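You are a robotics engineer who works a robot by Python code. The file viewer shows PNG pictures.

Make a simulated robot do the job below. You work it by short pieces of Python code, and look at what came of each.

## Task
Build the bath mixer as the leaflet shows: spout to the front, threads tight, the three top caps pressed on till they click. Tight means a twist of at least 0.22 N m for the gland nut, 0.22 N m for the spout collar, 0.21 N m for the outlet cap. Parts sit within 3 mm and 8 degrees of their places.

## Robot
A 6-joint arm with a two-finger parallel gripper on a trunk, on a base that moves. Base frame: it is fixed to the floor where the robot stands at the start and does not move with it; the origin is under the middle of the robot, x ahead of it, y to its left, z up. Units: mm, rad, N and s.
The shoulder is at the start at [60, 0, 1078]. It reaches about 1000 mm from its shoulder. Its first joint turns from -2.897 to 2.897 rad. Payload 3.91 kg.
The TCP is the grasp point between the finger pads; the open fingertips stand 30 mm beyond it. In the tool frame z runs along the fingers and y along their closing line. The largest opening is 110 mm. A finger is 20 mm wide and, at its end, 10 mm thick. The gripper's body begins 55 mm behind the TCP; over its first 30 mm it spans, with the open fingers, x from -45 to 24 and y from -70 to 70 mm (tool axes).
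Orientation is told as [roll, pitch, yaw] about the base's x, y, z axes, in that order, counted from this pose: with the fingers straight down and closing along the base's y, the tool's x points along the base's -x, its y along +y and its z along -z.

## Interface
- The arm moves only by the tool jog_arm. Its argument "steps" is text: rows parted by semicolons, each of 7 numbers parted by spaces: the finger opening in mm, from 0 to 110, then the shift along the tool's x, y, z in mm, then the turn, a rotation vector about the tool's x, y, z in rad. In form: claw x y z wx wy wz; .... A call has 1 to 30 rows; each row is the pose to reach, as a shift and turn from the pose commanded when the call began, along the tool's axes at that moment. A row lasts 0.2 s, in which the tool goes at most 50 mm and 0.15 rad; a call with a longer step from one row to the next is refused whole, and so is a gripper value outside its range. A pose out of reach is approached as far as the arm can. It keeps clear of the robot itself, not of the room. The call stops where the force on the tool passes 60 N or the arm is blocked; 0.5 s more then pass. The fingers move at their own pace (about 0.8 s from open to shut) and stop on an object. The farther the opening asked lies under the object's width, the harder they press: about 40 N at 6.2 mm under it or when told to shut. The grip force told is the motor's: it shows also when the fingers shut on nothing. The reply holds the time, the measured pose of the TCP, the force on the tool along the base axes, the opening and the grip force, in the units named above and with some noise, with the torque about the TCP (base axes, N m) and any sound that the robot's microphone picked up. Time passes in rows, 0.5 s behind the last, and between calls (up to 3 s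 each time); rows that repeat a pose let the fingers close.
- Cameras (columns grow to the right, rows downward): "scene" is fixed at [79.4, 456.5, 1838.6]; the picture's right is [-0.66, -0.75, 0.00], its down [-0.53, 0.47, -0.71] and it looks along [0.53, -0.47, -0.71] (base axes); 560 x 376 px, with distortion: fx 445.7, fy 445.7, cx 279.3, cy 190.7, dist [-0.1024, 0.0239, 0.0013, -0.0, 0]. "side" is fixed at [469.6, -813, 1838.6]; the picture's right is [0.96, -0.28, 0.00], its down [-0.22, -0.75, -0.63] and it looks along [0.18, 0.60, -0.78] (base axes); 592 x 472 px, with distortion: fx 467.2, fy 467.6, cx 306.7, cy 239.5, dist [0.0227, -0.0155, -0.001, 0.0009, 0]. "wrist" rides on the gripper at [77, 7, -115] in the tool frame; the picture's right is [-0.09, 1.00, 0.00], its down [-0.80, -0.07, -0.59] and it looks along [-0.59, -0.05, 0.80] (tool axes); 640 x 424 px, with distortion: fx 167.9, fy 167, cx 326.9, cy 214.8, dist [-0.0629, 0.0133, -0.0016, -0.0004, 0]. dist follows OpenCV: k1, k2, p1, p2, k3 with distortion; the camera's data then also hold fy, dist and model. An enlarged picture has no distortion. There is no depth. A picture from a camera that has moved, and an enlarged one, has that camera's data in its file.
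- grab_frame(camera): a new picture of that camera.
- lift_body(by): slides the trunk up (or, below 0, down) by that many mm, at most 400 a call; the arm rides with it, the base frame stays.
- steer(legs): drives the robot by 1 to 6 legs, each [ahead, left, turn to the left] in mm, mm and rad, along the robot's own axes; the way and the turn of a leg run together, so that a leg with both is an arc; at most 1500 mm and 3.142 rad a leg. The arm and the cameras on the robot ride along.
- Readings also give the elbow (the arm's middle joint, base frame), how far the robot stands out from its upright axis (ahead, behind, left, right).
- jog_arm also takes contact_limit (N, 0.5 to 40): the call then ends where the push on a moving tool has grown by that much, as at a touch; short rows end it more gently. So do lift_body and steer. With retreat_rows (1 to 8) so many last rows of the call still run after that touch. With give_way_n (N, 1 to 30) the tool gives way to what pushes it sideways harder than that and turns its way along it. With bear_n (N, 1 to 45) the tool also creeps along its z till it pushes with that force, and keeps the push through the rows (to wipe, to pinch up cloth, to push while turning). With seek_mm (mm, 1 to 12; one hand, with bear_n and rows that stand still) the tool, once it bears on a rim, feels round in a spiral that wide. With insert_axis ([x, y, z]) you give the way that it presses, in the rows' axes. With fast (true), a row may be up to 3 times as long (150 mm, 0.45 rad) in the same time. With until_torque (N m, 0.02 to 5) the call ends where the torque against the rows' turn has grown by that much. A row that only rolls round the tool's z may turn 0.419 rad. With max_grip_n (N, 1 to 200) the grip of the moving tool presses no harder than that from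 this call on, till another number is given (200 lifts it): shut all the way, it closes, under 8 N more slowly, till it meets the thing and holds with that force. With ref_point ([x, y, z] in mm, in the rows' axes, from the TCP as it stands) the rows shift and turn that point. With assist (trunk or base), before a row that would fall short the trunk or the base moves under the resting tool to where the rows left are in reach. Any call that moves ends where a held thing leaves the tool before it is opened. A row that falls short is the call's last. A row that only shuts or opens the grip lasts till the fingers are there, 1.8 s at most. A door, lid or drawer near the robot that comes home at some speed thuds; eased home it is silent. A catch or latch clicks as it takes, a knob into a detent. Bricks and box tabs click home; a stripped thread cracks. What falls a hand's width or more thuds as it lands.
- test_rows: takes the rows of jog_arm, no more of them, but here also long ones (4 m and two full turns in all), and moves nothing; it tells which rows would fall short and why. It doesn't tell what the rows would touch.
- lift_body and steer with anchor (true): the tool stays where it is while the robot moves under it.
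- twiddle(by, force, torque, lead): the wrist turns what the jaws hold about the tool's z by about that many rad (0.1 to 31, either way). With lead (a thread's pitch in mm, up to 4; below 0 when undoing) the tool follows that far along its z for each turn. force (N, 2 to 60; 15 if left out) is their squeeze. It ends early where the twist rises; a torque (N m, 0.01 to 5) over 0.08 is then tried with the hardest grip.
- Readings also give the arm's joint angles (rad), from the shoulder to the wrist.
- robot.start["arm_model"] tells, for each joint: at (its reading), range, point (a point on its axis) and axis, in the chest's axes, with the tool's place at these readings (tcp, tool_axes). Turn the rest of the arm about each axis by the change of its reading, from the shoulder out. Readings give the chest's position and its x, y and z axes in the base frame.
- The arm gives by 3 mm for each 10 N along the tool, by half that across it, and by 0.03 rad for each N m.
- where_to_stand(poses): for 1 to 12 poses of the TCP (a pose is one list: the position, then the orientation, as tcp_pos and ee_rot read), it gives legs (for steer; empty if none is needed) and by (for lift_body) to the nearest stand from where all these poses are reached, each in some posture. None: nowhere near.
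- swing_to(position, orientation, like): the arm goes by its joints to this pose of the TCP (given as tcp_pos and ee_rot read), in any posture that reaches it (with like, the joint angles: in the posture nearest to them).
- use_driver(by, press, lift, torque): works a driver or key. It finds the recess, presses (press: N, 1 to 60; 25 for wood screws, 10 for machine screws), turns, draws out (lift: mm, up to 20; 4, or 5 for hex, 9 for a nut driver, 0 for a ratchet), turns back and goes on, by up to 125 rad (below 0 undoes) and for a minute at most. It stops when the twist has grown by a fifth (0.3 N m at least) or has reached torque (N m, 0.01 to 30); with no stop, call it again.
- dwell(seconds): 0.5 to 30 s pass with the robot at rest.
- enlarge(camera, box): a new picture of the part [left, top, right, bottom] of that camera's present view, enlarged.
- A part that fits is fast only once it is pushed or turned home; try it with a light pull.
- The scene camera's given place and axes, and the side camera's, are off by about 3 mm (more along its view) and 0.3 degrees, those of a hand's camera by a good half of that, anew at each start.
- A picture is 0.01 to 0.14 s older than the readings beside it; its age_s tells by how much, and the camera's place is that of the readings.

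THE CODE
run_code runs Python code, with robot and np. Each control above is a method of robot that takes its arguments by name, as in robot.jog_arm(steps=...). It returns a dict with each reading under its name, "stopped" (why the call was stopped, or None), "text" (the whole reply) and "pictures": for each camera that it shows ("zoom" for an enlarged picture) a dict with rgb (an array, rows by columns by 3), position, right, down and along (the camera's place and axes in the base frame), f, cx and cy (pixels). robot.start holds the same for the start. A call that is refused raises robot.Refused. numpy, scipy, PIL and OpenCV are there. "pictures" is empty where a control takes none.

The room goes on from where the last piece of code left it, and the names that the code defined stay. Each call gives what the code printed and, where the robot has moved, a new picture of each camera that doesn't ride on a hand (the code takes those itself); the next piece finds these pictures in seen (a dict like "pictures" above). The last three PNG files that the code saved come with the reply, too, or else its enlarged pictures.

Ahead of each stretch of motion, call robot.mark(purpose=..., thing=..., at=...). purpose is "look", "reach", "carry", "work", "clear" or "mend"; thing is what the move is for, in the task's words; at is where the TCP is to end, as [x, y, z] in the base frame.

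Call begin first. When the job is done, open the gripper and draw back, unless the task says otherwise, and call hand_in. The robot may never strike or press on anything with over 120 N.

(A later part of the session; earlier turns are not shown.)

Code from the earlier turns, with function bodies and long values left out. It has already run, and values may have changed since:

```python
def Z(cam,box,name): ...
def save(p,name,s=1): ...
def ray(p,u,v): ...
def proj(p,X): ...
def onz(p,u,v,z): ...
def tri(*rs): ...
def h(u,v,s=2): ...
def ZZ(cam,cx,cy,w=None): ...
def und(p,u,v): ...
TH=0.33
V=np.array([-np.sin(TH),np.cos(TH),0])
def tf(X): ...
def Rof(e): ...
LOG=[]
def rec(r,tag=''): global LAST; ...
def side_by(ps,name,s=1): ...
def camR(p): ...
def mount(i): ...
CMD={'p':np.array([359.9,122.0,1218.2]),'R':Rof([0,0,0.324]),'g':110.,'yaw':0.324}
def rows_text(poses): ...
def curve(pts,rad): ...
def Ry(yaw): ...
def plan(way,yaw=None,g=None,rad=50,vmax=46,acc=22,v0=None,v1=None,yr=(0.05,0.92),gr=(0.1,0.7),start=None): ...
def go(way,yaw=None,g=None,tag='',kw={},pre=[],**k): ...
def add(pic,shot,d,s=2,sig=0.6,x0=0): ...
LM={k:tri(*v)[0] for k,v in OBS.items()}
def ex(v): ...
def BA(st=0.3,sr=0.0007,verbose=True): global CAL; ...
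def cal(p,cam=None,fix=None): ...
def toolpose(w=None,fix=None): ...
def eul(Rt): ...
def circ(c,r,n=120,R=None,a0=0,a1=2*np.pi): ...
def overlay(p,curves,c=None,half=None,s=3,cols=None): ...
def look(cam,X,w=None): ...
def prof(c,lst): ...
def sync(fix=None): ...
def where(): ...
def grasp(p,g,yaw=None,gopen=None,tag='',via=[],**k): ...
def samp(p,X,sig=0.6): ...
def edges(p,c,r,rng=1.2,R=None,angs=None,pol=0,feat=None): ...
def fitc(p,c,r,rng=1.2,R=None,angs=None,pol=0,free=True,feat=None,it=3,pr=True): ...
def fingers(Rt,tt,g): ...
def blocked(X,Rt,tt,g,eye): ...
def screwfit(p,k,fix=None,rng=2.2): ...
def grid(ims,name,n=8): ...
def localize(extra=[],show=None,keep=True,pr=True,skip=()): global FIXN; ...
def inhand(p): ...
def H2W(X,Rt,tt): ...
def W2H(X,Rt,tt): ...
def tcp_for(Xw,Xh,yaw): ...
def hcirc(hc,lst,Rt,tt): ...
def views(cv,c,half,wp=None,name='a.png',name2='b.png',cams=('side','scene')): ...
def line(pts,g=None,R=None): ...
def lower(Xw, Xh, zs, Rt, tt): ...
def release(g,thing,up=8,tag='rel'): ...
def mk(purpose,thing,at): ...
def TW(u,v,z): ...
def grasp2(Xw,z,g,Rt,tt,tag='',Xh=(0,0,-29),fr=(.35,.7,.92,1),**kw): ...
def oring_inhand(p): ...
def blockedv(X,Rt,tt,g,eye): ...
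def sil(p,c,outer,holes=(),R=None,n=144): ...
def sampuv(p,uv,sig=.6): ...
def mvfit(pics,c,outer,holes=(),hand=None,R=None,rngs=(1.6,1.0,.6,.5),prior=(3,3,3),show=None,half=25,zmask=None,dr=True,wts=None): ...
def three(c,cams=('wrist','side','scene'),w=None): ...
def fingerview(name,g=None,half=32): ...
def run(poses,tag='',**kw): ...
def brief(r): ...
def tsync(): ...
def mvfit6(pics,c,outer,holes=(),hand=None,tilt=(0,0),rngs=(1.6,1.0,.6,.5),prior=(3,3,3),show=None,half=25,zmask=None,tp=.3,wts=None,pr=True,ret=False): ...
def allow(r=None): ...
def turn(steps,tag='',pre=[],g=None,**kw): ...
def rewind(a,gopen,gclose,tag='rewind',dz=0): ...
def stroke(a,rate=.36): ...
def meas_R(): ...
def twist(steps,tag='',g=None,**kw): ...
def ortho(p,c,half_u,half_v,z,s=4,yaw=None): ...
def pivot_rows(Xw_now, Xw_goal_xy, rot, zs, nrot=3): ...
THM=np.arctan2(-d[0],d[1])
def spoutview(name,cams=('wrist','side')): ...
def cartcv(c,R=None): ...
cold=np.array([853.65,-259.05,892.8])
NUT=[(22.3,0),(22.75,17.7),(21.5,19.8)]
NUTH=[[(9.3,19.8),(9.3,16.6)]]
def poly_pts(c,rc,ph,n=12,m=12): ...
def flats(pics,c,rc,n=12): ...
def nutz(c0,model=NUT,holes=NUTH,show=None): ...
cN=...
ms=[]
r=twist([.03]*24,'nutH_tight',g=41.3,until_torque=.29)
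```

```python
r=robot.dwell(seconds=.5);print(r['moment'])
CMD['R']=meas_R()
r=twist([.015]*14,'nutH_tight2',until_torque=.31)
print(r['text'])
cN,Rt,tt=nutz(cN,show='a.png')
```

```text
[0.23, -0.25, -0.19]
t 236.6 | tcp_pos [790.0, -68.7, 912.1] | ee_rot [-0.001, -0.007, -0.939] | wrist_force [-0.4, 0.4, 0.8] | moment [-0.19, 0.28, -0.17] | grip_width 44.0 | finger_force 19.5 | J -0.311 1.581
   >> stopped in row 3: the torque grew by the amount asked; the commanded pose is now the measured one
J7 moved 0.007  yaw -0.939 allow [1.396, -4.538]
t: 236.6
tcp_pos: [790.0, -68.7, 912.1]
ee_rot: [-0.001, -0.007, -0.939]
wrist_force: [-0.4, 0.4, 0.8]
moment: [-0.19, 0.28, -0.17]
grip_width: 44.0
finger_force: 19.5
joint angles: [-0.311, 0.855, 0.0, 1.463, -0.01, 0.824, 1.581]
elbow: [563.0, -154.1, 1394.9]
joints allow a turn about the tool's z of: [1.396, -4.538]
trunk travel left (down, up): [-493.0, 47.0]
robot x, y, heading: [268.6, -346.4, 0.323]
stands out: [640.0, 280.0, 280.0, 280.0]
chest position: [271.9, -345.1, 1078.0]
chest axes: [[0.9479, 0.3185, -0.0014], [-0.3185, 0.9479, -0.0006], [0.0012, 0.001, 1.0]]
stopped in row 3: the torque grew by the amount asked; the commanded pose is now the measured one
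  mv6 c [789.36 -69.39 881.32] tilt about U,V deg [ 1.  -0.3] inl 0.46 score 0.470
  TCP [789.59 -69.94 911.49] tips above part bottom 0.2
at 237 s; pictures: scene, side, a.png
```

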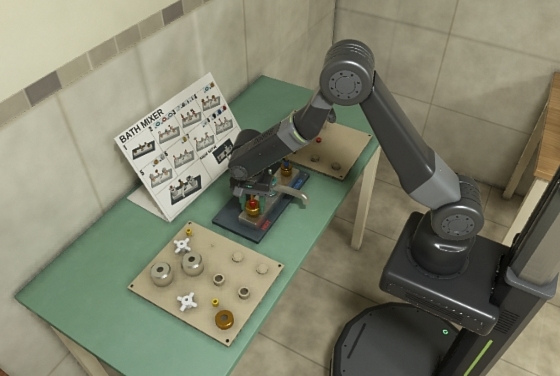

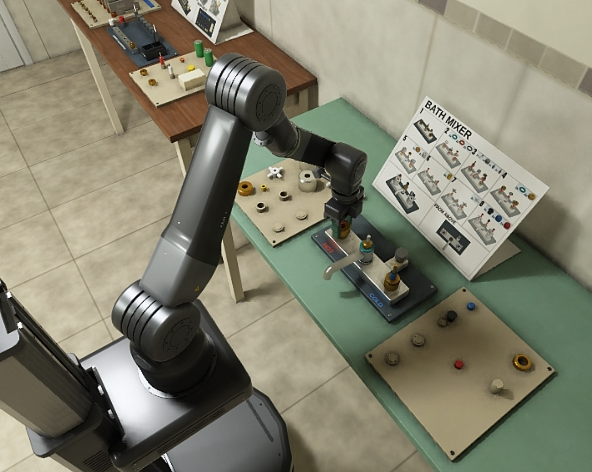

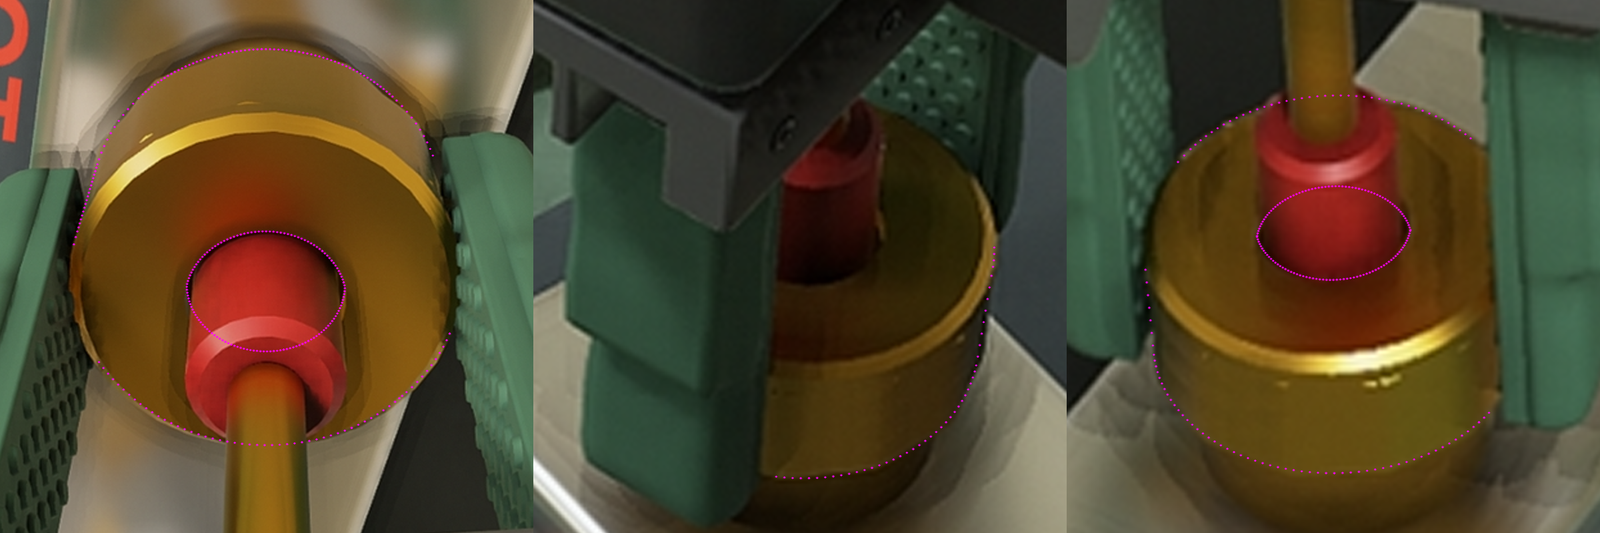

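```python
def msamp(n=8):
    ms=[];js=[]
    for i in range(n):
        r=robot.dwell(seconds=.5);ms.append(r['moment']);js.append(r['joint angles'][-1])
    ms=np.array(ms);print('Mz',ms[:,2],'mean',ms.mean(0).round(3),'sd',ms.std(0).round(3),'J7',np.mean(js).round(4),'w',r['grip_width'],r['finger_force'])
    return ms
ms=msamp(6)
```

```text
Mz [-0.14 -0.11 -0.08 -0.1  -0.04 -0.08] mean [ 0.04 -0.05 -0.09] sd [0.14 0.19 0.03] J7 1.5773 w 44.0 18.6
at 240 s; pictures: scene, side
```

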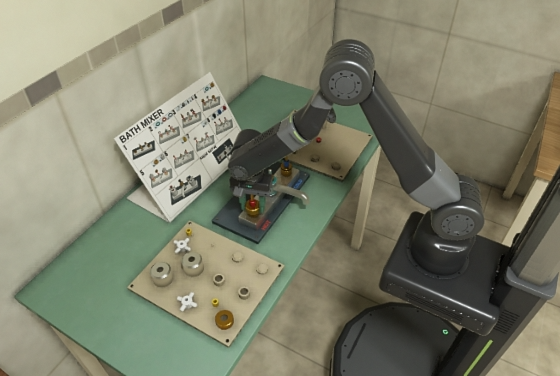

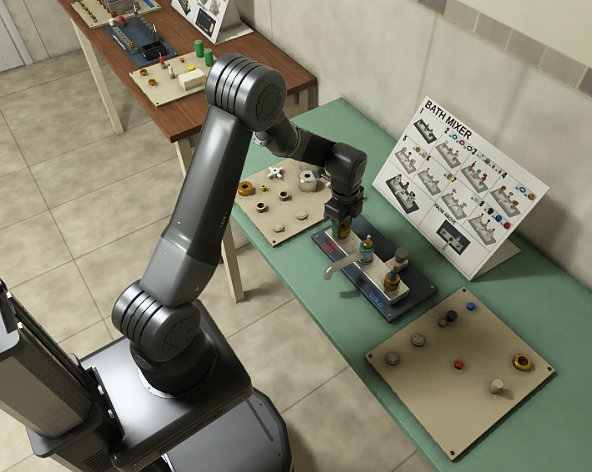

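```python
CMD['R']=meas_R()
r=twist([.005,.005,.005,0,0],'nutH_hold')
ms=msamp(3)
```

```text
t 240.7 | tcp_pos [790.0, -68.7, 912.2] | ee_rot [0.0, -0.008, -0.942] | wrist_force [-1.3, -0.3, -0.1] | moment [0.14, -0.16, 0.33] | grip_width 44.0 | finger_force 19.2 | J -0.311 1.585
   >> mean force: [-0.12, -0.47, -0.07]
J7 moved 0.004  yaw -0.954 allow [1.396, -4.538]
Mz [0.26 0.16 0.12] mean [-0.03  0.06  0.18] sd [0.12 0.19 0.06] J7 1.5893 w 44.0 18.9
at 242 s; pictures: scene, side
```

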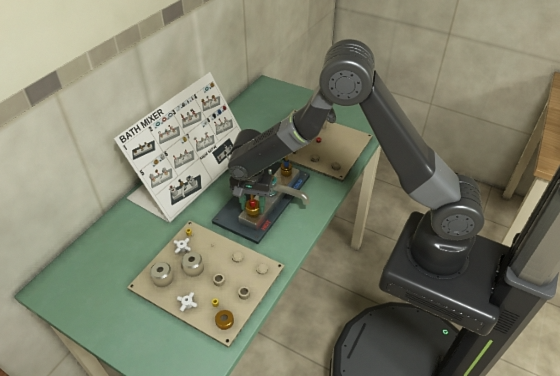

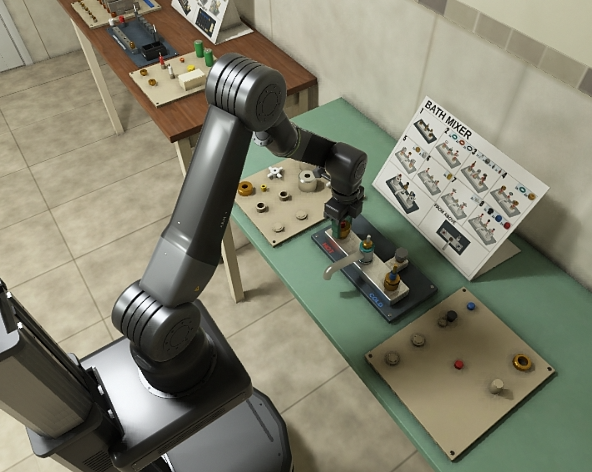

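```python
Rt,tt=localize(pr=False)
ps=three(cN+[0,0,12])
print('closing dir mod 30',np.degrees(eul(Rt)[2]+np.pi/2)%30)
for rc in (22.6,22.9):
    ph=flats(ps,cN+[0,0,17.7],rc);print(rc,np.degrees(ph))
    ph=flats(ps,cN+[0,0,0],rc);print(rc,'bottom',np.degrees(ph))
save(overlay(ps[0],[],cN+[0,0,12],28),'a.png',1.3)
cA=LM['nutA']-[0,0,19.8]
ps2=three(cA+[0,0,10],cams=('side','scene'))
cA=mvfit(ps2,cA,NUT,NUTH,show='b.png',half=35)
```

```text
closing dir mod 30 6.126526591524339
  flats at 18.5 0.535 0.46
  flats at 20.5 0.168 0.132
  flats at 14.0 0.515 0.488
22.6 18.5
  flats at 20.0 0.496 0.34
  flats at 20.5 0.183 0.125
  flats at 21.0 0.151 0.114
22.6 bottom 21.5
  flats at 16.5 0.522 0.46
  flats at 14.0 0.185 0.154
  flats at 14.0 0.515 0.49
22.9 16.5
  flats at 20.0 0.496 0.373
  flats at 21.0 0.226 0.148
  flats at 21.5 0.152 0.116
22.9 bottom 21.0
  mv c [578.09 196.85 831.28] dr -0.17 inl 0.51
at 242 s; pictures: a.png, b.png
```

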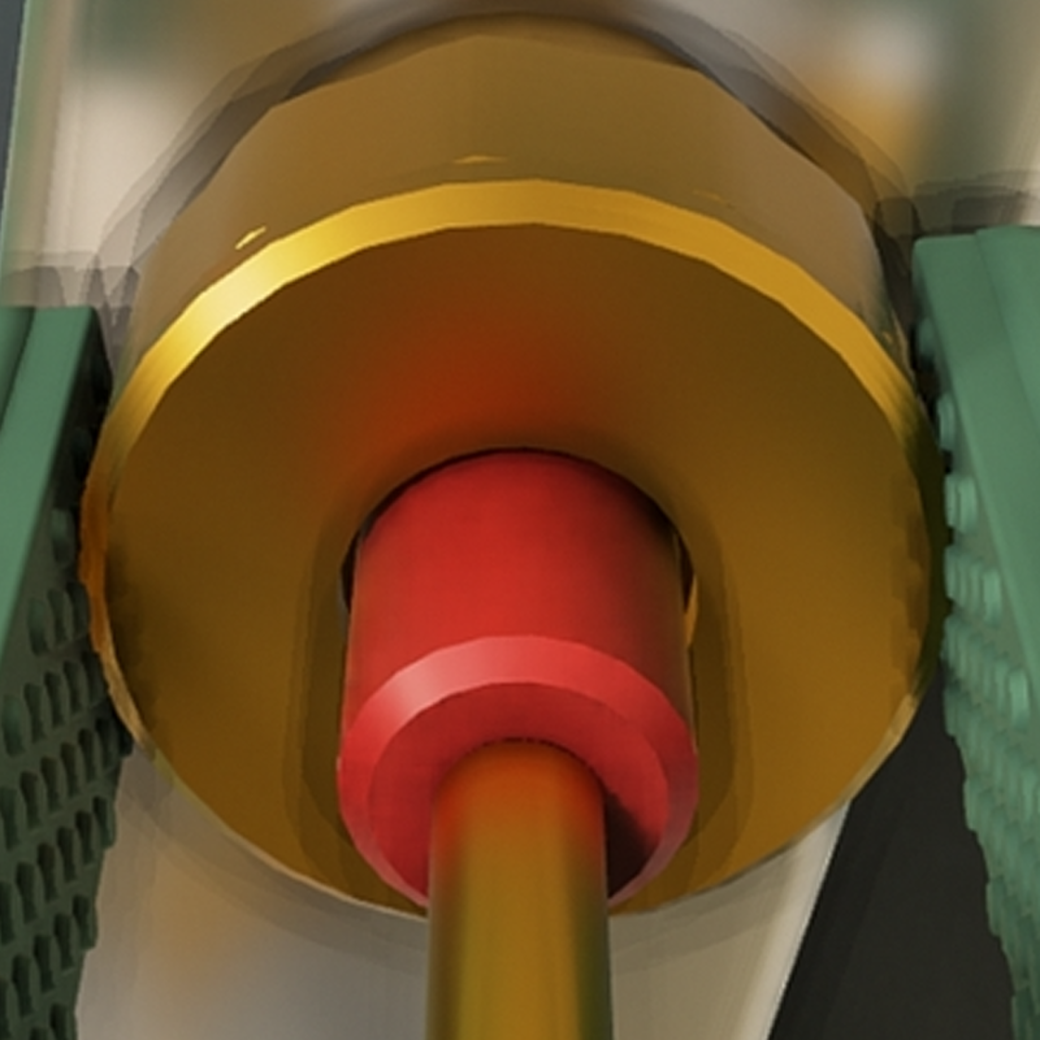

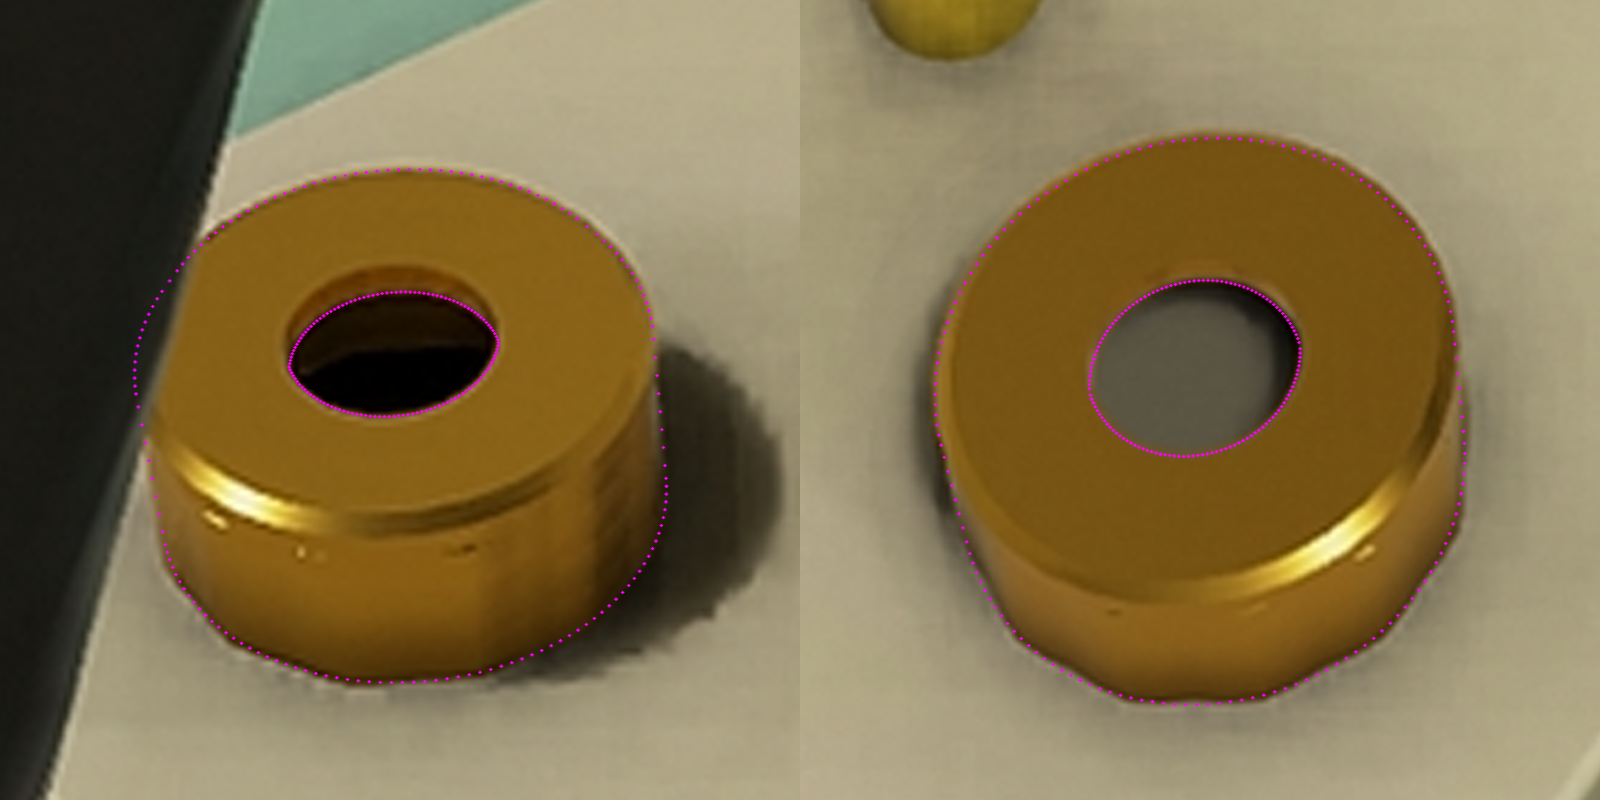

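```python
for rc in (22.6,22.9,23.2):
    ph=flats(ps2,cA+[0,0,0.3],rc);print(rc,'bottom',np.degrees(ph))
print(np.degrees(TH),np.degrees(THM))
for nm in ['L1','L2','L3','L4','nutA','slvA','slvB','hdlA','hdlB','shrA','shrB','collar','capR','capB','knob','ped3']: print(nm,np.round(tf(LM[nm]),1))
```

```text
flats at 19.0 0.587 0.41
  flats at 19.0 0.789 0.503
22.6 bottom 19.0
  flats at 19.0 0.587 0.434
  flats at 19.0 0.789 0.504
22.9 bottom 19.0
  flats at 19.0 0.587 0.434
  flats at 19.5 0.727 0.504
23.2 bottom 19.0
18.907607239317166 18.784453731234965
L1 [-147.8  458.1  832.5]
L2 [161.9 456.9 832.5]
L3 [161.1 202.1 832.5]
L4 [-148.7  203.2  832.4]
nutA [-113.   417.9  851.5]
slvA [-65.2 389.3 847.6]
slvB [138.3 235.9 847.6]
hdlA [ -1.  424.4 851.6]
hdlB [123.  286.9 851.6]
shrA [103.6 396.2 875.1]
shrB [ 51.8 327.6 875.1]
collar [ 116.3 -416.   846.6]
capR [  -3.2 -338.8  843.4]
capB [ 134.7 -250.1  843.4]
knob [  71.6 -243.8  851.4]
ped3 [  44.2 -242.2  842.2]
at 242 s; pictures: none, as the robot has not moved
```

```python
CMD['R']=meas_R();tsync()
release(57,'gland nut',up=8)
Rt,tt=localize(pr=False);tsync()
p=CMD['p'].copy();goal=np.array([cA[0],cA[1],888.])
mk('reach','gland nut',[cA[0],cA[1],864.3])
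d=(goal-p)*[1,1,0];d/=np.linalg.norm(d)
r=go([p+[0,0,28],p+d*70+[0,0,32],[goal[0],goal[1],935],goal],yaw=1.117,g=57,rad=[20,40,40],yr=(.17,.93),tag='hov_nutA')
Rt,tt=localize()
ps=three(cA+[0,0,10])
cA=mvfit(ps,cA,NUT,NUTH,hand=(Rt,tt,57),show='a.png',half=40)
print(W2H(cA,Rt,tt))
ph=flats(ps,cA+[0,0,.3],22.9)
```

```text
t 244.0 | tcp_pos [790.2, -69.9, 920.2] | ee_rot [-0.002, -0.01, -0.948] | wrist_force [0.3, -0.9, -0.6] | moment [0.01, 0.01, 0.01] | grip_width 56.9 | finger_force 0.1 | J -0.311 1.59
rows 19
t 248.3 | tcp_pos [580.0, 201.4, 886.6] | ee_rot [0.002, 0.001, 1.108] | wrist_force [-0.4, 0.4, -0.8] | moment [0.01, -0.01, 0.0] | grip_width 56.9 | finger_force 0.0 | J -0.911 0.127
  rej L3 [5.41 0.57 2.1 ]
loc [] res [] fix [0. 0. 0. 0. 0. 0.]
true TCP [580.62 200.95 887.8 ] eul [  -0.9    1.7 1106.9] err vs cmd [ 2.53  4.11 -0.2 ]
  mv c [578.21 196.89 831.65] dr 0.07 inl 0.46
[ -4.62   0.39 -56.15]
  flats at 18.5 0.907 0.448
  flats at 18.0 0.564 0.398
  flats at 18.5 0.347 0.238
at 248 s; pictures: scene, side, a.png
```

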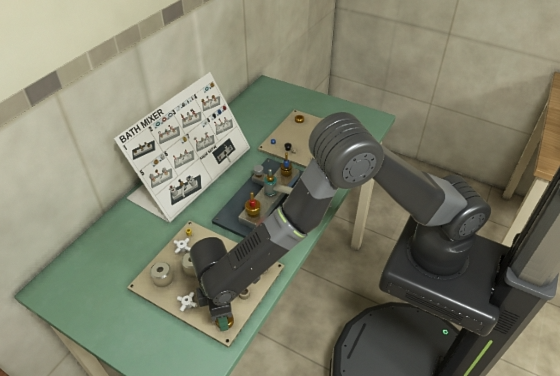

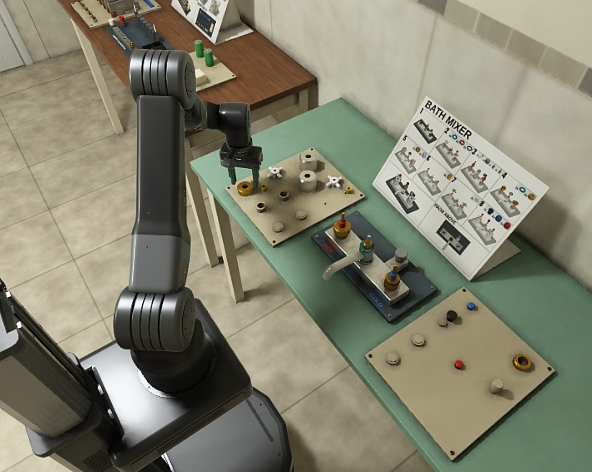

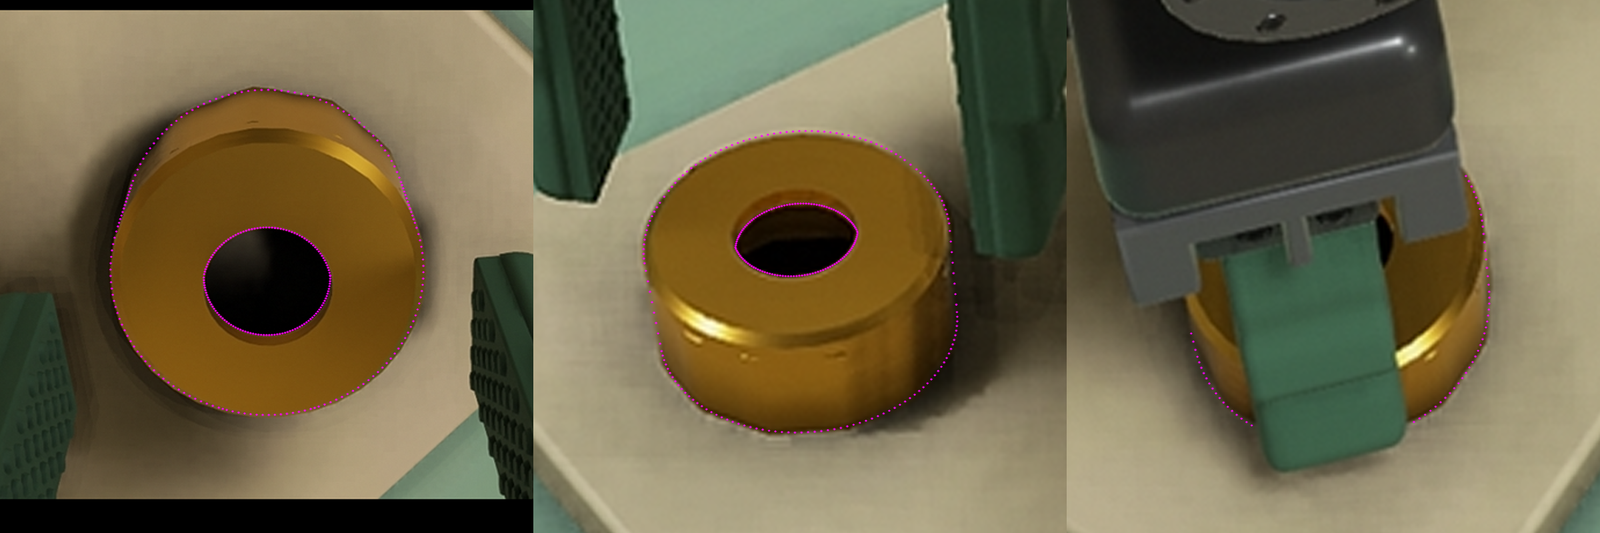

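```python
CMD['yaw']=1.107;CMD['R']=Ry(1.107);tsync()
r=grasp2(cA,864.3,0,Rt,tt,'grasp_nutA',fr=(.2,.5,.78,.94,1))
Rt,tt=localize()
ps=three(cA+[0,0,10])
c,tl=mvfit6(ps,cA,NUT,NUTH,hand=(Rt,tt,LAST['grip_width']),show='a.png',half=35)
hc=W2H(c,Rt,tt);print(hc)
```

```text
xy corr [-2.41 -4.01]
t 250.4 | tcp_pos [578.0, 194.8, 864.9] | ee_rot [-0.001, -0.003, 1.105] | wrist_force [1.1, -0.7, 3.1] | moment [0.03, 0.01, 0.0] | grip_width 43.6 | finger_force 39.7 | J -0.916 0.134
loc ['L3'] res [ 0.  -0.1] fix [-0.24 -0.02 -0.66  0.7   1.14  0.98]
true TCP [576.3  196.25 865.8 ] eul [  -2.3   -2.8 1104.8] err vs cmd [-1.91 -0.69  1.5 ]
  mv6 c [577.54 197.14 831.02] tilt about U,V deg [-2.2  0.5] inl 0.49 score 0.497
[  1.26  -0.63 -34.78]
at 250 s; pictures: scene, side, a.png
```

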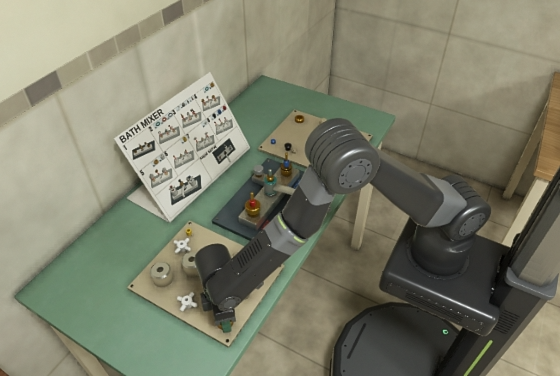

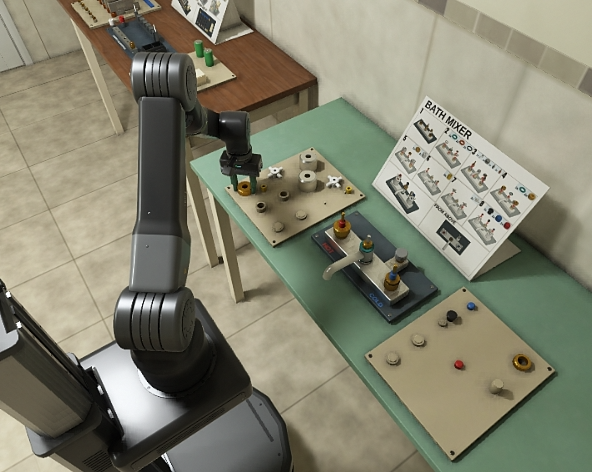

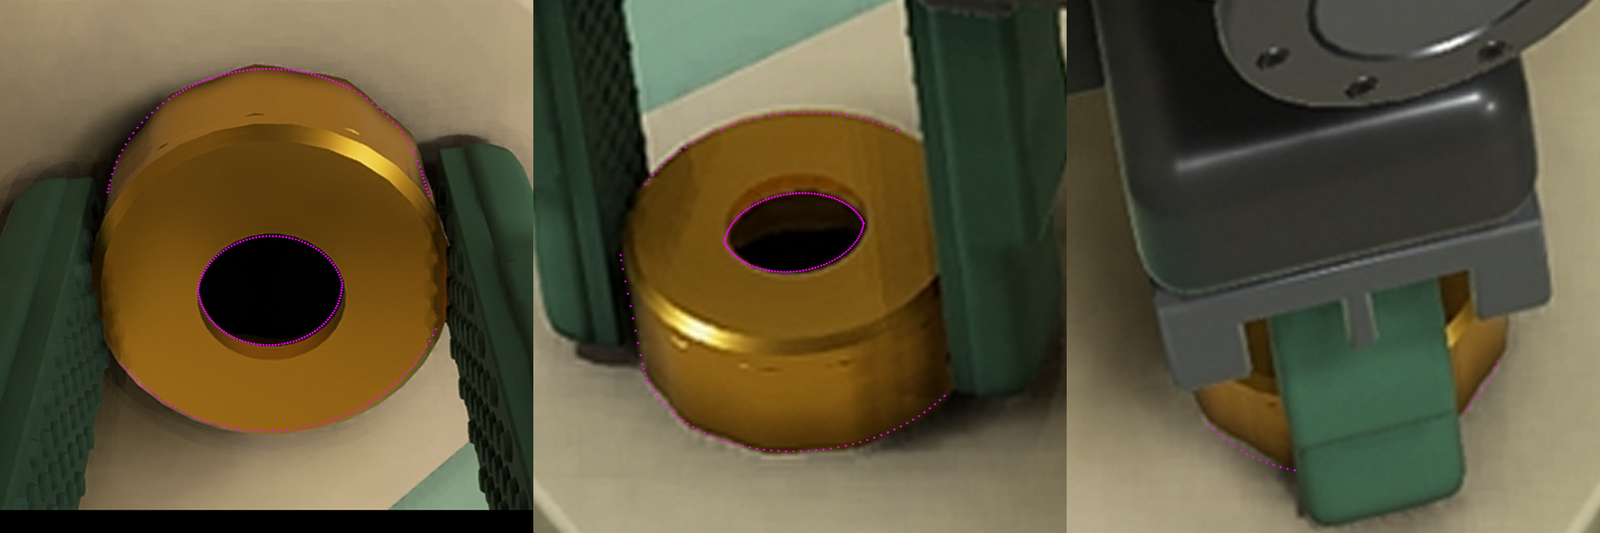

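```python
CAL['shot'][len(LOG)-1]=np.zeros(6)
Rt,tt=toolpose();print(tt,eul(Rt))
ps=three(cA+[0,0,10])
c,tl=mvfit6(ps,cA,NUT,NUTH,hand=(Rt,tt,LAST['grip_width']))
c1=mvfit(ps[:1],cA,NUT,NUTH,hand=(Rt,tt,LAST['grip_width']),dr=False)
hc=W2H(c1,Rt,tt);print(hc,W2H(c,Rt,tt))
CMD['yaw']=1.1055;CMD['R']=Ry(CMD['yaw']);tsync()
p=CMD['p'].copy()
yw=3.11
goal=tcp_for([cold[0],cold[1],909.],hc,yw);print(goal)
mk('carry','gland nut',goal-[0,0,21.5])
r=go([p+[0,0,75],[700,-10,1004],[goal[0],goal[1],1012],goal],yaw=yw,rad=[50,80,30],v0=8,v1=9,yr=(.06,.82),tag='nutA_cold')
Rt,tt=localize()
cN=H2W(hc,Rt,tt);print(cN)
ps=three(cN+[0,0,10])
c,tl=mvfit6(ps,cN,NUT,NUTH,hand=(Rt,tt,LAST['grip_width']),show='a.png',half=35)
print(W2H(c,Rt,tt))
```

```text
[576.72 196.25 866.51] [-0.  -0.   1.1]
  mv6 c [577.87 197.44 830.73] tilt about U,V deg [-2.2  1.1] inl 0.49 score 0.467
  mv c [577.28 197.03 833.25] dr 0.00 inl 0.52
[  0.83  -0.02 -33.27] [  1.47  -0.36 -35.79]
[ 854.48 -259.1   942.27]
rows 23
t 256.0 | tcp_pos [857.0, -256.4, 939.2] | ee_rot [0.002, -0.003, 3.109] | wrist_force [-0.2, -0.4, -0.3] | moment [-0.02, -0.02, 0.02] | grip_width 43.6 | finger_force 39.7 | J 0.072 -2.855
loc ['scrCB', 'scrHB', 'L3', 'R4'] res [ 0.3 -0.4 -0.9  0.1  0.7  0.3 -0.2  0.2] fix [-0.94 -0.81 -0.9  -1.17  0.65  1.26]
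true TCP [ 856.49 -258.17  938.36] eul [   0.4   -3.2 3107.7] err vs cmd [ 2.    0.93 -3.91]
[ 855.55 -258.12  905.09]
  mv6 c [ 855.97 -258.14  905.06] tilt about U,V deg [-0.3 -1.3] inl 0.50 score 0.514
[  0.41  -0.02 -33.3 ]
at 256 s; pictures: scene, side, a.png
```

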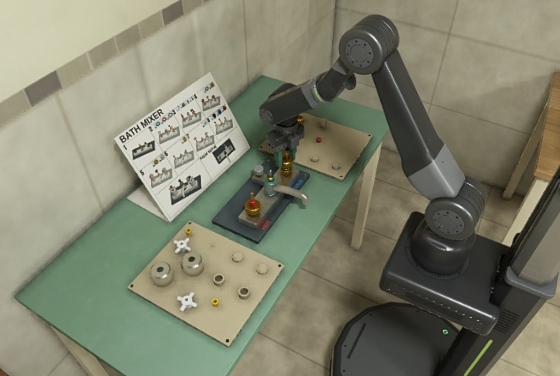

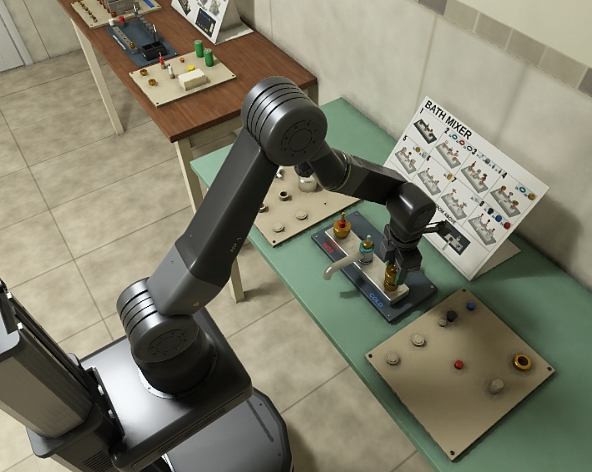

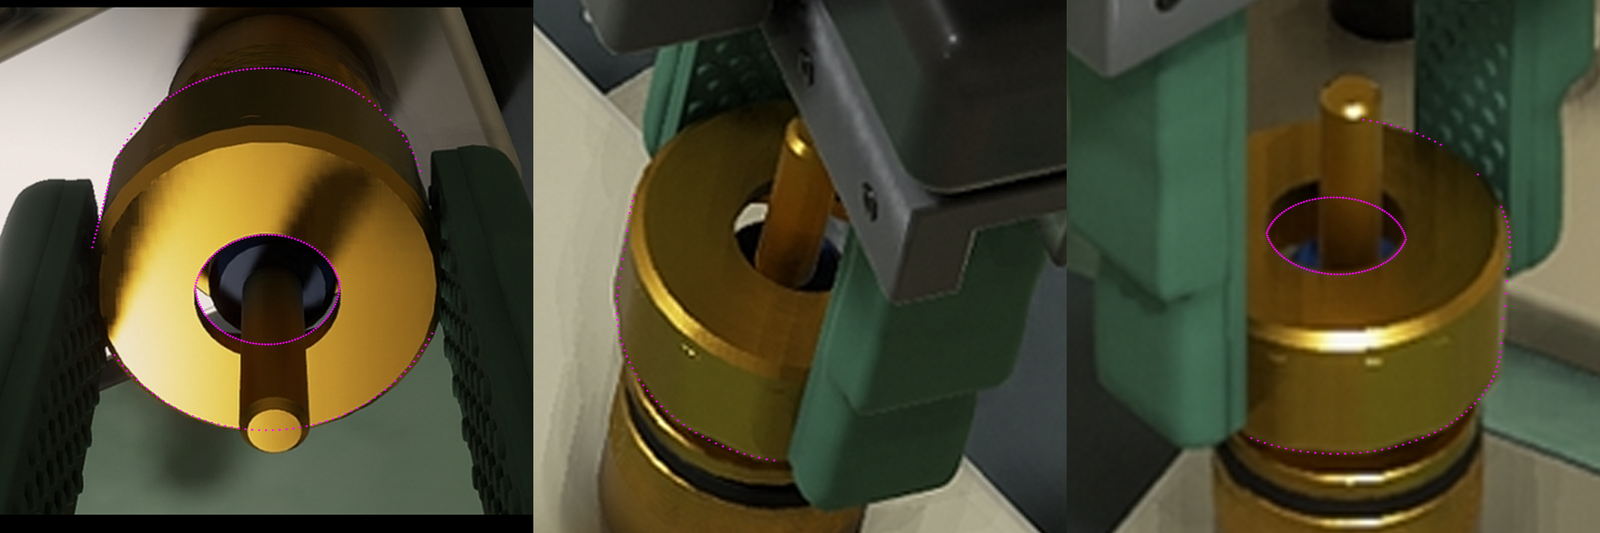

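```python
hc=np.array([.5,-.02,-33.3]);tsync()
z0=tt[2]
mk('carry','gland nut',tcp_for([cold[0],cold[1],887.5],hc,CMD['yaw']))
tgt=np.array([cold[0],cold[1],0])+V*.2
zs=[z0-.3,z0-1.2,z0-2.6,z0-4.5,z0-7,z0-10,z0-13,z0-15,z0-16.5,z0-17.5,z0-18.5,z0-19.5,z0-20.5]
r=run(lower(tgt,hc,zs,Rt,tt),'nutA_set',contact_limit=4)
Rt,tt=localize()
cN=H2W(hc,Rt,tt);print(cN)
ps=three(cN+[0,0,10])
c,tl=mvfit6(ps,cN,NUT,NUTH,hand=(Rt,tt,LAST['grip_width']),show='a.png',half=35)
print(W2H(c,Rt,tt))
```

```text
xy corr [-2.3  -0.72]
t 259.0 | tcp_pos [855.0, -258.4, 921.0] | ee_rot [0.0, -0.002, 3.109] | wrist_force [2.7, -0.4, -0.9] | moment [0.01, -0.02, -0.01] | grip_width 43.6 | finger_force 39.7 | J 0.072 -2.855
   >> stopped in row 12: the force on the tool changed by as much as was asked; the commanded pose now lies on the row's line, as far along as the tool got
loc ['scrCB', 'scrHB', 'L3'] res [ 0.2  0.  -0.5 -0.3  0.3  0.2] fix [-0.08 -0.77 -0.26 -0.26  2.    1.39]
true TCP [ 854.19 -258.75  921.5 ] eul [   2.5   -1.9 3107.5] err vs cmd [-0.    0.14  2.63]
[ 853.62 -258.8   888.2 ]
  mv6 c [ 853.69 -258.69  887.57] tilt about U,V deg [-0.2 -1.6] inl 0.50 score 0.445
[  0.43  -0.13 -33.92]
at 259 s; pictures: scene, side, a.png
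```

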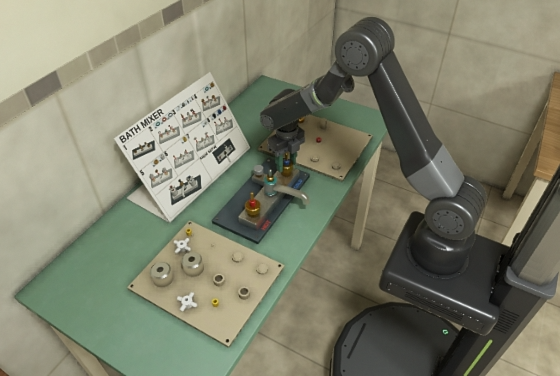

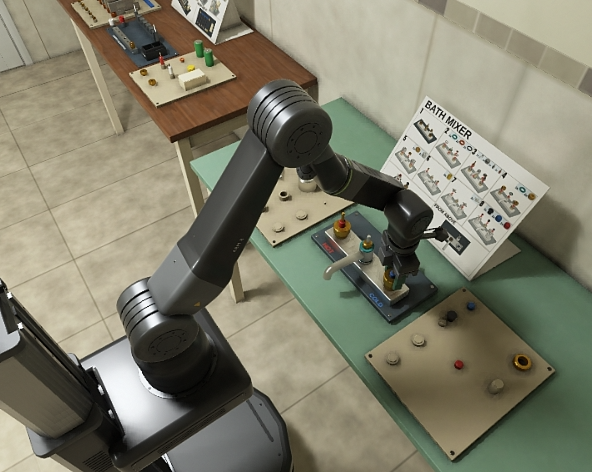

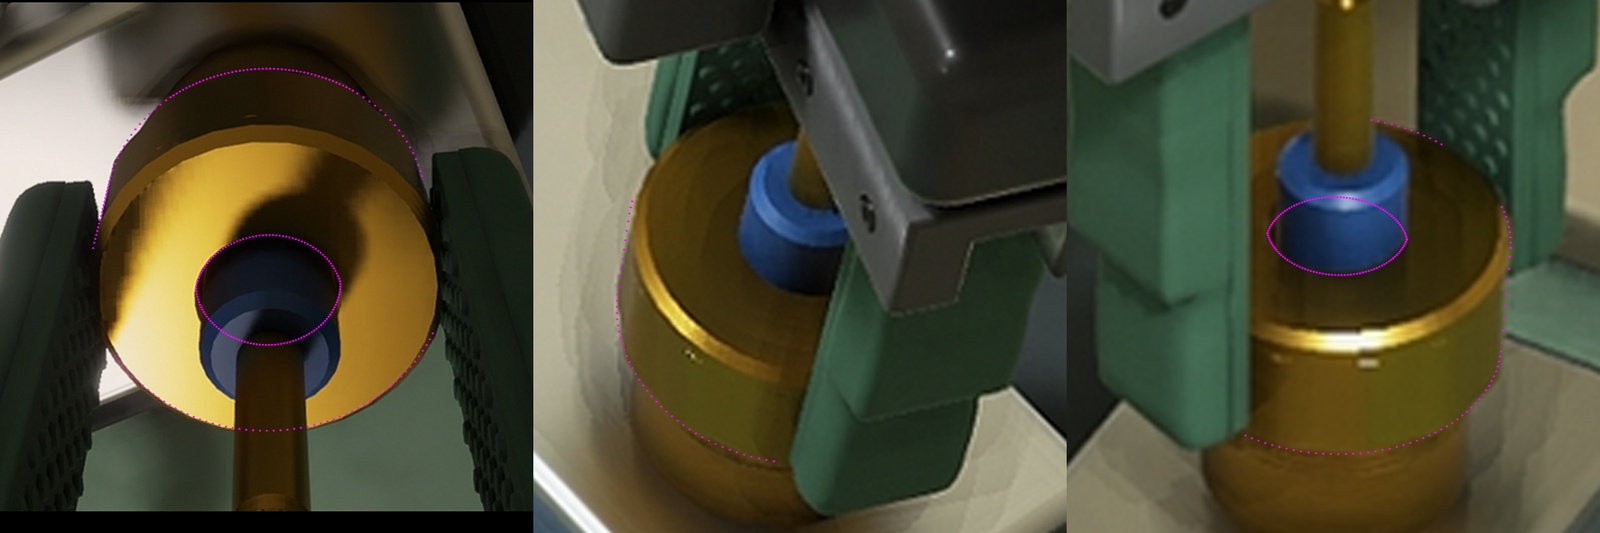

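```python
tsync()
mk('work','gland nut',CMD['p']-[0,0,6])
r=turn([0]+stroke(5.6,.36),'nutC1',bear_n=6,until_torque=.15)
cN,Rt,tt=nutz(c-[0,0,1.3],show='a.png')
if not r['stopped'] and cN[2]<886.8:
    for k in range(2):
        tsync()
        mk('work','gland nut',CMD['p']-[0,0,1.3])
        a=5.236
        rewind(a,54,41.5,dz=.6)
        localize(pr=False);tsync()
        r=turn(stroke(a,.33),'nutC%d'%(k+2),bear_n=3,until_torque=.12)
        z0=cN[2]
        cN,Rt,tt=nutz(cN-[0,0,1.25],show='a.png')
        if r['stopped'] or z0-cN[2]<.7: break
```

```text
t 263.1 | tcp_pos [853.9, -258.3, 919.4] | ee_rot [-0.001, 0.0, -2.481] | wrist_force [1.6, 4.6, 4.7] | moment [0.0, 0.0, 0.06] | grip_width 43.6 | finger_force 39.8 | J 0.072 2.735
turned 5.60  yaw -2.490 allow [0.175, -5.76]
  mv6 c [ 853.83 -258.85  885.99] tilt about U,V deg [-0.4 -0.3] inl 0.50 score 0.479
  TCP [ 854.29 -258.4   919.27] tips above part bottom 3.3
t 268.5 | tcp_pos [854.3, -259.0, 917.4] | ee_rot [-0.002, 0.0, 2.749] | wrist_force [2.6, 0.9, -0.2] | moment [-0.04, -0.08, 0.03] | grip_width 44.0 | finger_force 8.8 | J 0.073 -2.498
   >> mean force: [0.28, 0.35, 0.23]
t 272.6 | tcp_pos [855.0, -259.1, 915.7] | ee_rot [-0.001, 0.001, -2.49] | wrist_force [-0.7, 2.9, 4.5] | moment [-0.02, 0.0, 0.05] | grip_width 44.0 | finger_force 16.2 | J 0.073 2.742
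turned 5.24  yaw -2.490 allow [0.175, -5.76]
  mv6 c [ 853.87 -258.95  884.52] tilt about U,V deg [-0.4 -0.4] inl 0.48 score 0.474
  TCP [ 854.11 -258.78  915.86] tips above part bottom 1.3
t 278.2 | tcp_pos [854.7, -259.3, 915.5] | ee_rot [0.002, 0.001, 2.754] | wrist_force [-0.5, -3.1, 1.8] | moment [0.0, -0.01, -0.01] | grip_width 44.0 | finger_force 16.1 | J 0.07 -2.496
   >> mean force: [-0.34, -0.49, 0.33]
t 282.3 | tcp_pos [854.3, -259.5, 916.7] | ee_rot [0.0, 0.0, -2.493] | wrist_force [-1.1, -3.6, 2.2] | moment [0.01, -0.04, -0.05] | grip_width 44.0 | finger_force 15.7 | J 0.072 2.745
turned 5.24  yaw -2.490 allow [0.175, -5.76]
  mv6 c [ 853.95 -259.27  883.58] tilt about U,V deg [-0.3 -0.4] inl 0.47 score 0.480
  TCP [ 853.75 -259.46  914.19] tips above part bottom 0.6
at 282 s; pictures: scene, side, a.png
```

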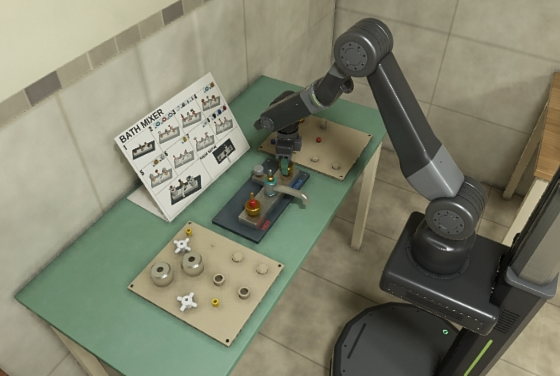

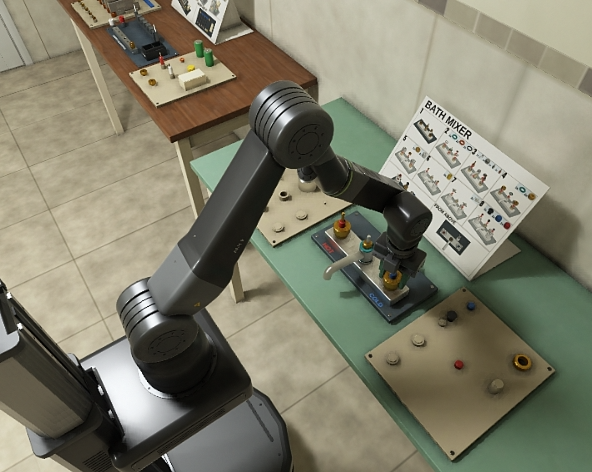

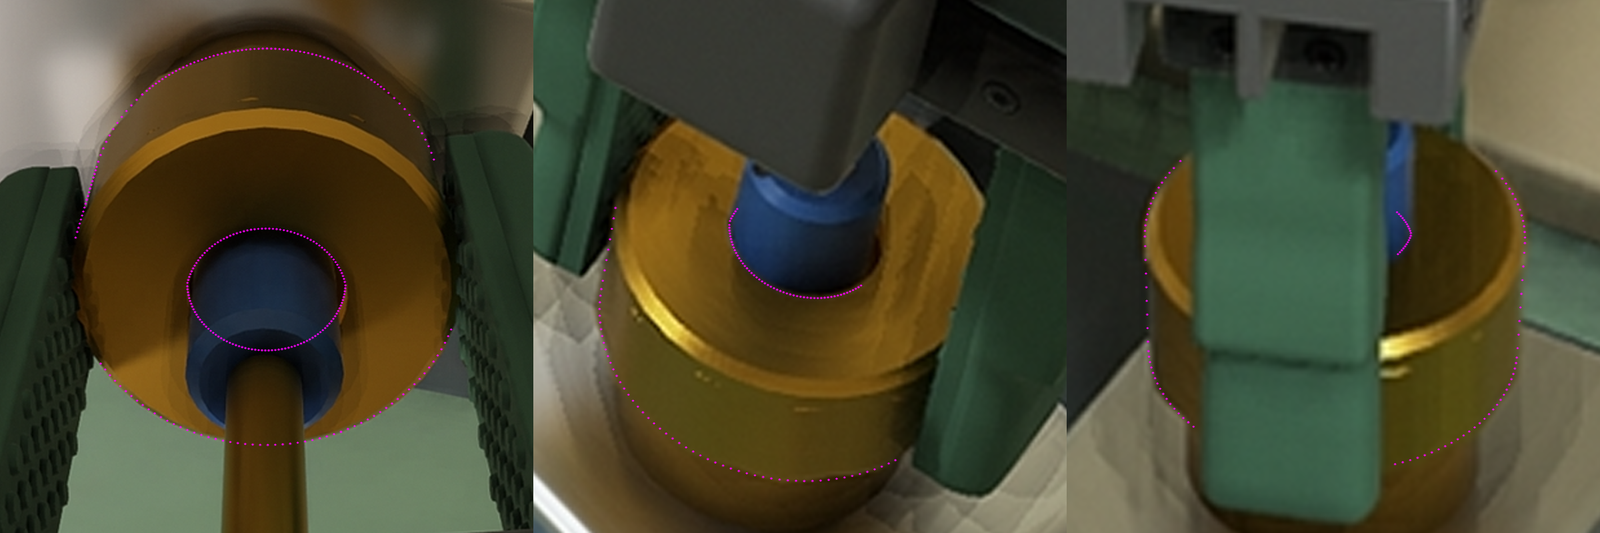

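```python
tsync();mk('work','gland nut',CMD['p']-[0,0,1.3])
a=5.236
rewind(a,54,41.7,dz=1.0)
localize(pr=False);tsync()
r=turn(stroke(a,.33),'nutC4',bear_n=3,until_torque=.12)
z0=cN[2];cN,Rt,tt=nutz(cN-[0,0,1.25])
if not r['stopped']:
    tsync();mk('work','gland nut',CMD['p']-[0,0,1.])
    rewind(a,54,41.7,dz=1.0)
    localize(pr=False);tsync()
    r=turn([.15]+[.33]*8+[.26,.18,.12,.08]+[.05]*17,'nutC5',bear_n=3,until_torque=.2)
    print(r['text'])
    cN,Rt,tt=nutz(cN-[0,0,1.],show='a.png')
```

```text
t 286.8 | tcp_pos [855.4, -258.8, 914.1] | ee_rot [0.002, -0.002, 2.753] | wrist_force [-0.8, -1.6, 0.2] | moment [0.0, -0.03, -0.03] | grip_width 43.8 | finger_force 11.5 | J 0.072 -2.499
   >> mean force: [-0.01, -0.44, 0.05]
t 290.9 | tcp_pos [853.4, -257.9, 912.1] | ee_rot [-0.002, 0.001, -2.486] | wrist_force [1.3, -0.3, 2.0] | moment [0.02, -0.01, 0.03] | grip_width 43.8 | finger_force 11.4 | J 0.072 2.737
turned 5.24  yaw -2.490 allow [0.175, -5.76]
  mv6 c [ 853.92 -259.12  882.37] tilt about U,V deg [-0.2 -0.3] inl 0.52 score 0.492
  TCP [ 854.11 -259.12  911.84] tips above part bottom -0.5
t 295.8 | tcp_pos [853.8, -258.1, 913.9] | ee_rot [-0.001, -0.001, 2.748] | wrist_force [0.1, -1.3, 2.2] | moment [-0.22, 0.14, 0.01] | grip_width 43.8 | finger_force 12.5 | J 0.072 -2.498
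   >> mean force: [-0.54, -0.71, 0.43]
t 300.9 | tcp_pos [855.1, -258.6, 912.4] | ee_rot [-0.003, 0.0, -0.998] | wrist_force [1.2, 0.5, -0.3] | moment [0.01, 0.02, -0.19] | grip_width 43.8 | finger_force 12.4 | J 0.072 1.253
   >> stopped in row 20: the torque grew by the amount asked; the commanded pose is now the measured one
turned 3.74  yaw -0.998 allow [1.745, -4.189]
t: 300.9
tcp_pos: [855.1, -258.6, 912.4]
ee_rot: [-0.003, 0.0, -0.998]
wrist_force: [1.2, 0.5, -0.3]
moment: [0.01, 0.02, -0.19]
grip_width: 43.8
finger_force: 12.4
joint angles: [0.072, 0.855, 0.0, 1.456, -0.002, 0.831, 1.253]
elbow: [613.3, -252.5, 1398.8]
joints allow a turn about the tool's z of: [1.745, -4.189]
trunk travel left (down, up): [-493.0, 47.0]
robot x, y, heading: [268.7, -346.4, 0.323]
stands out: [640.0, 280.0, 280.0, 280.0]
chest position: [273.6, -345.3, 1078.3]
chest axes: [[0.9479, 0.3186, -0.0017], [-0.3186, 0.9479, 0.0003], [0.0017, 0.0002, 1.0]]
stopped in row 20: the torque grew by the amount asked; the commanded pose is now the measured one
  mv6 c [ 853.91 -259.21  881.03] tilt about U,V deg [ 0.2 -1.1] inl 0.42 score 0.449
  TCP [ 853.9  -259.31  912.64] tips above part bottom 1.6
at 301 s; pictures: scene, side, a.png
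```

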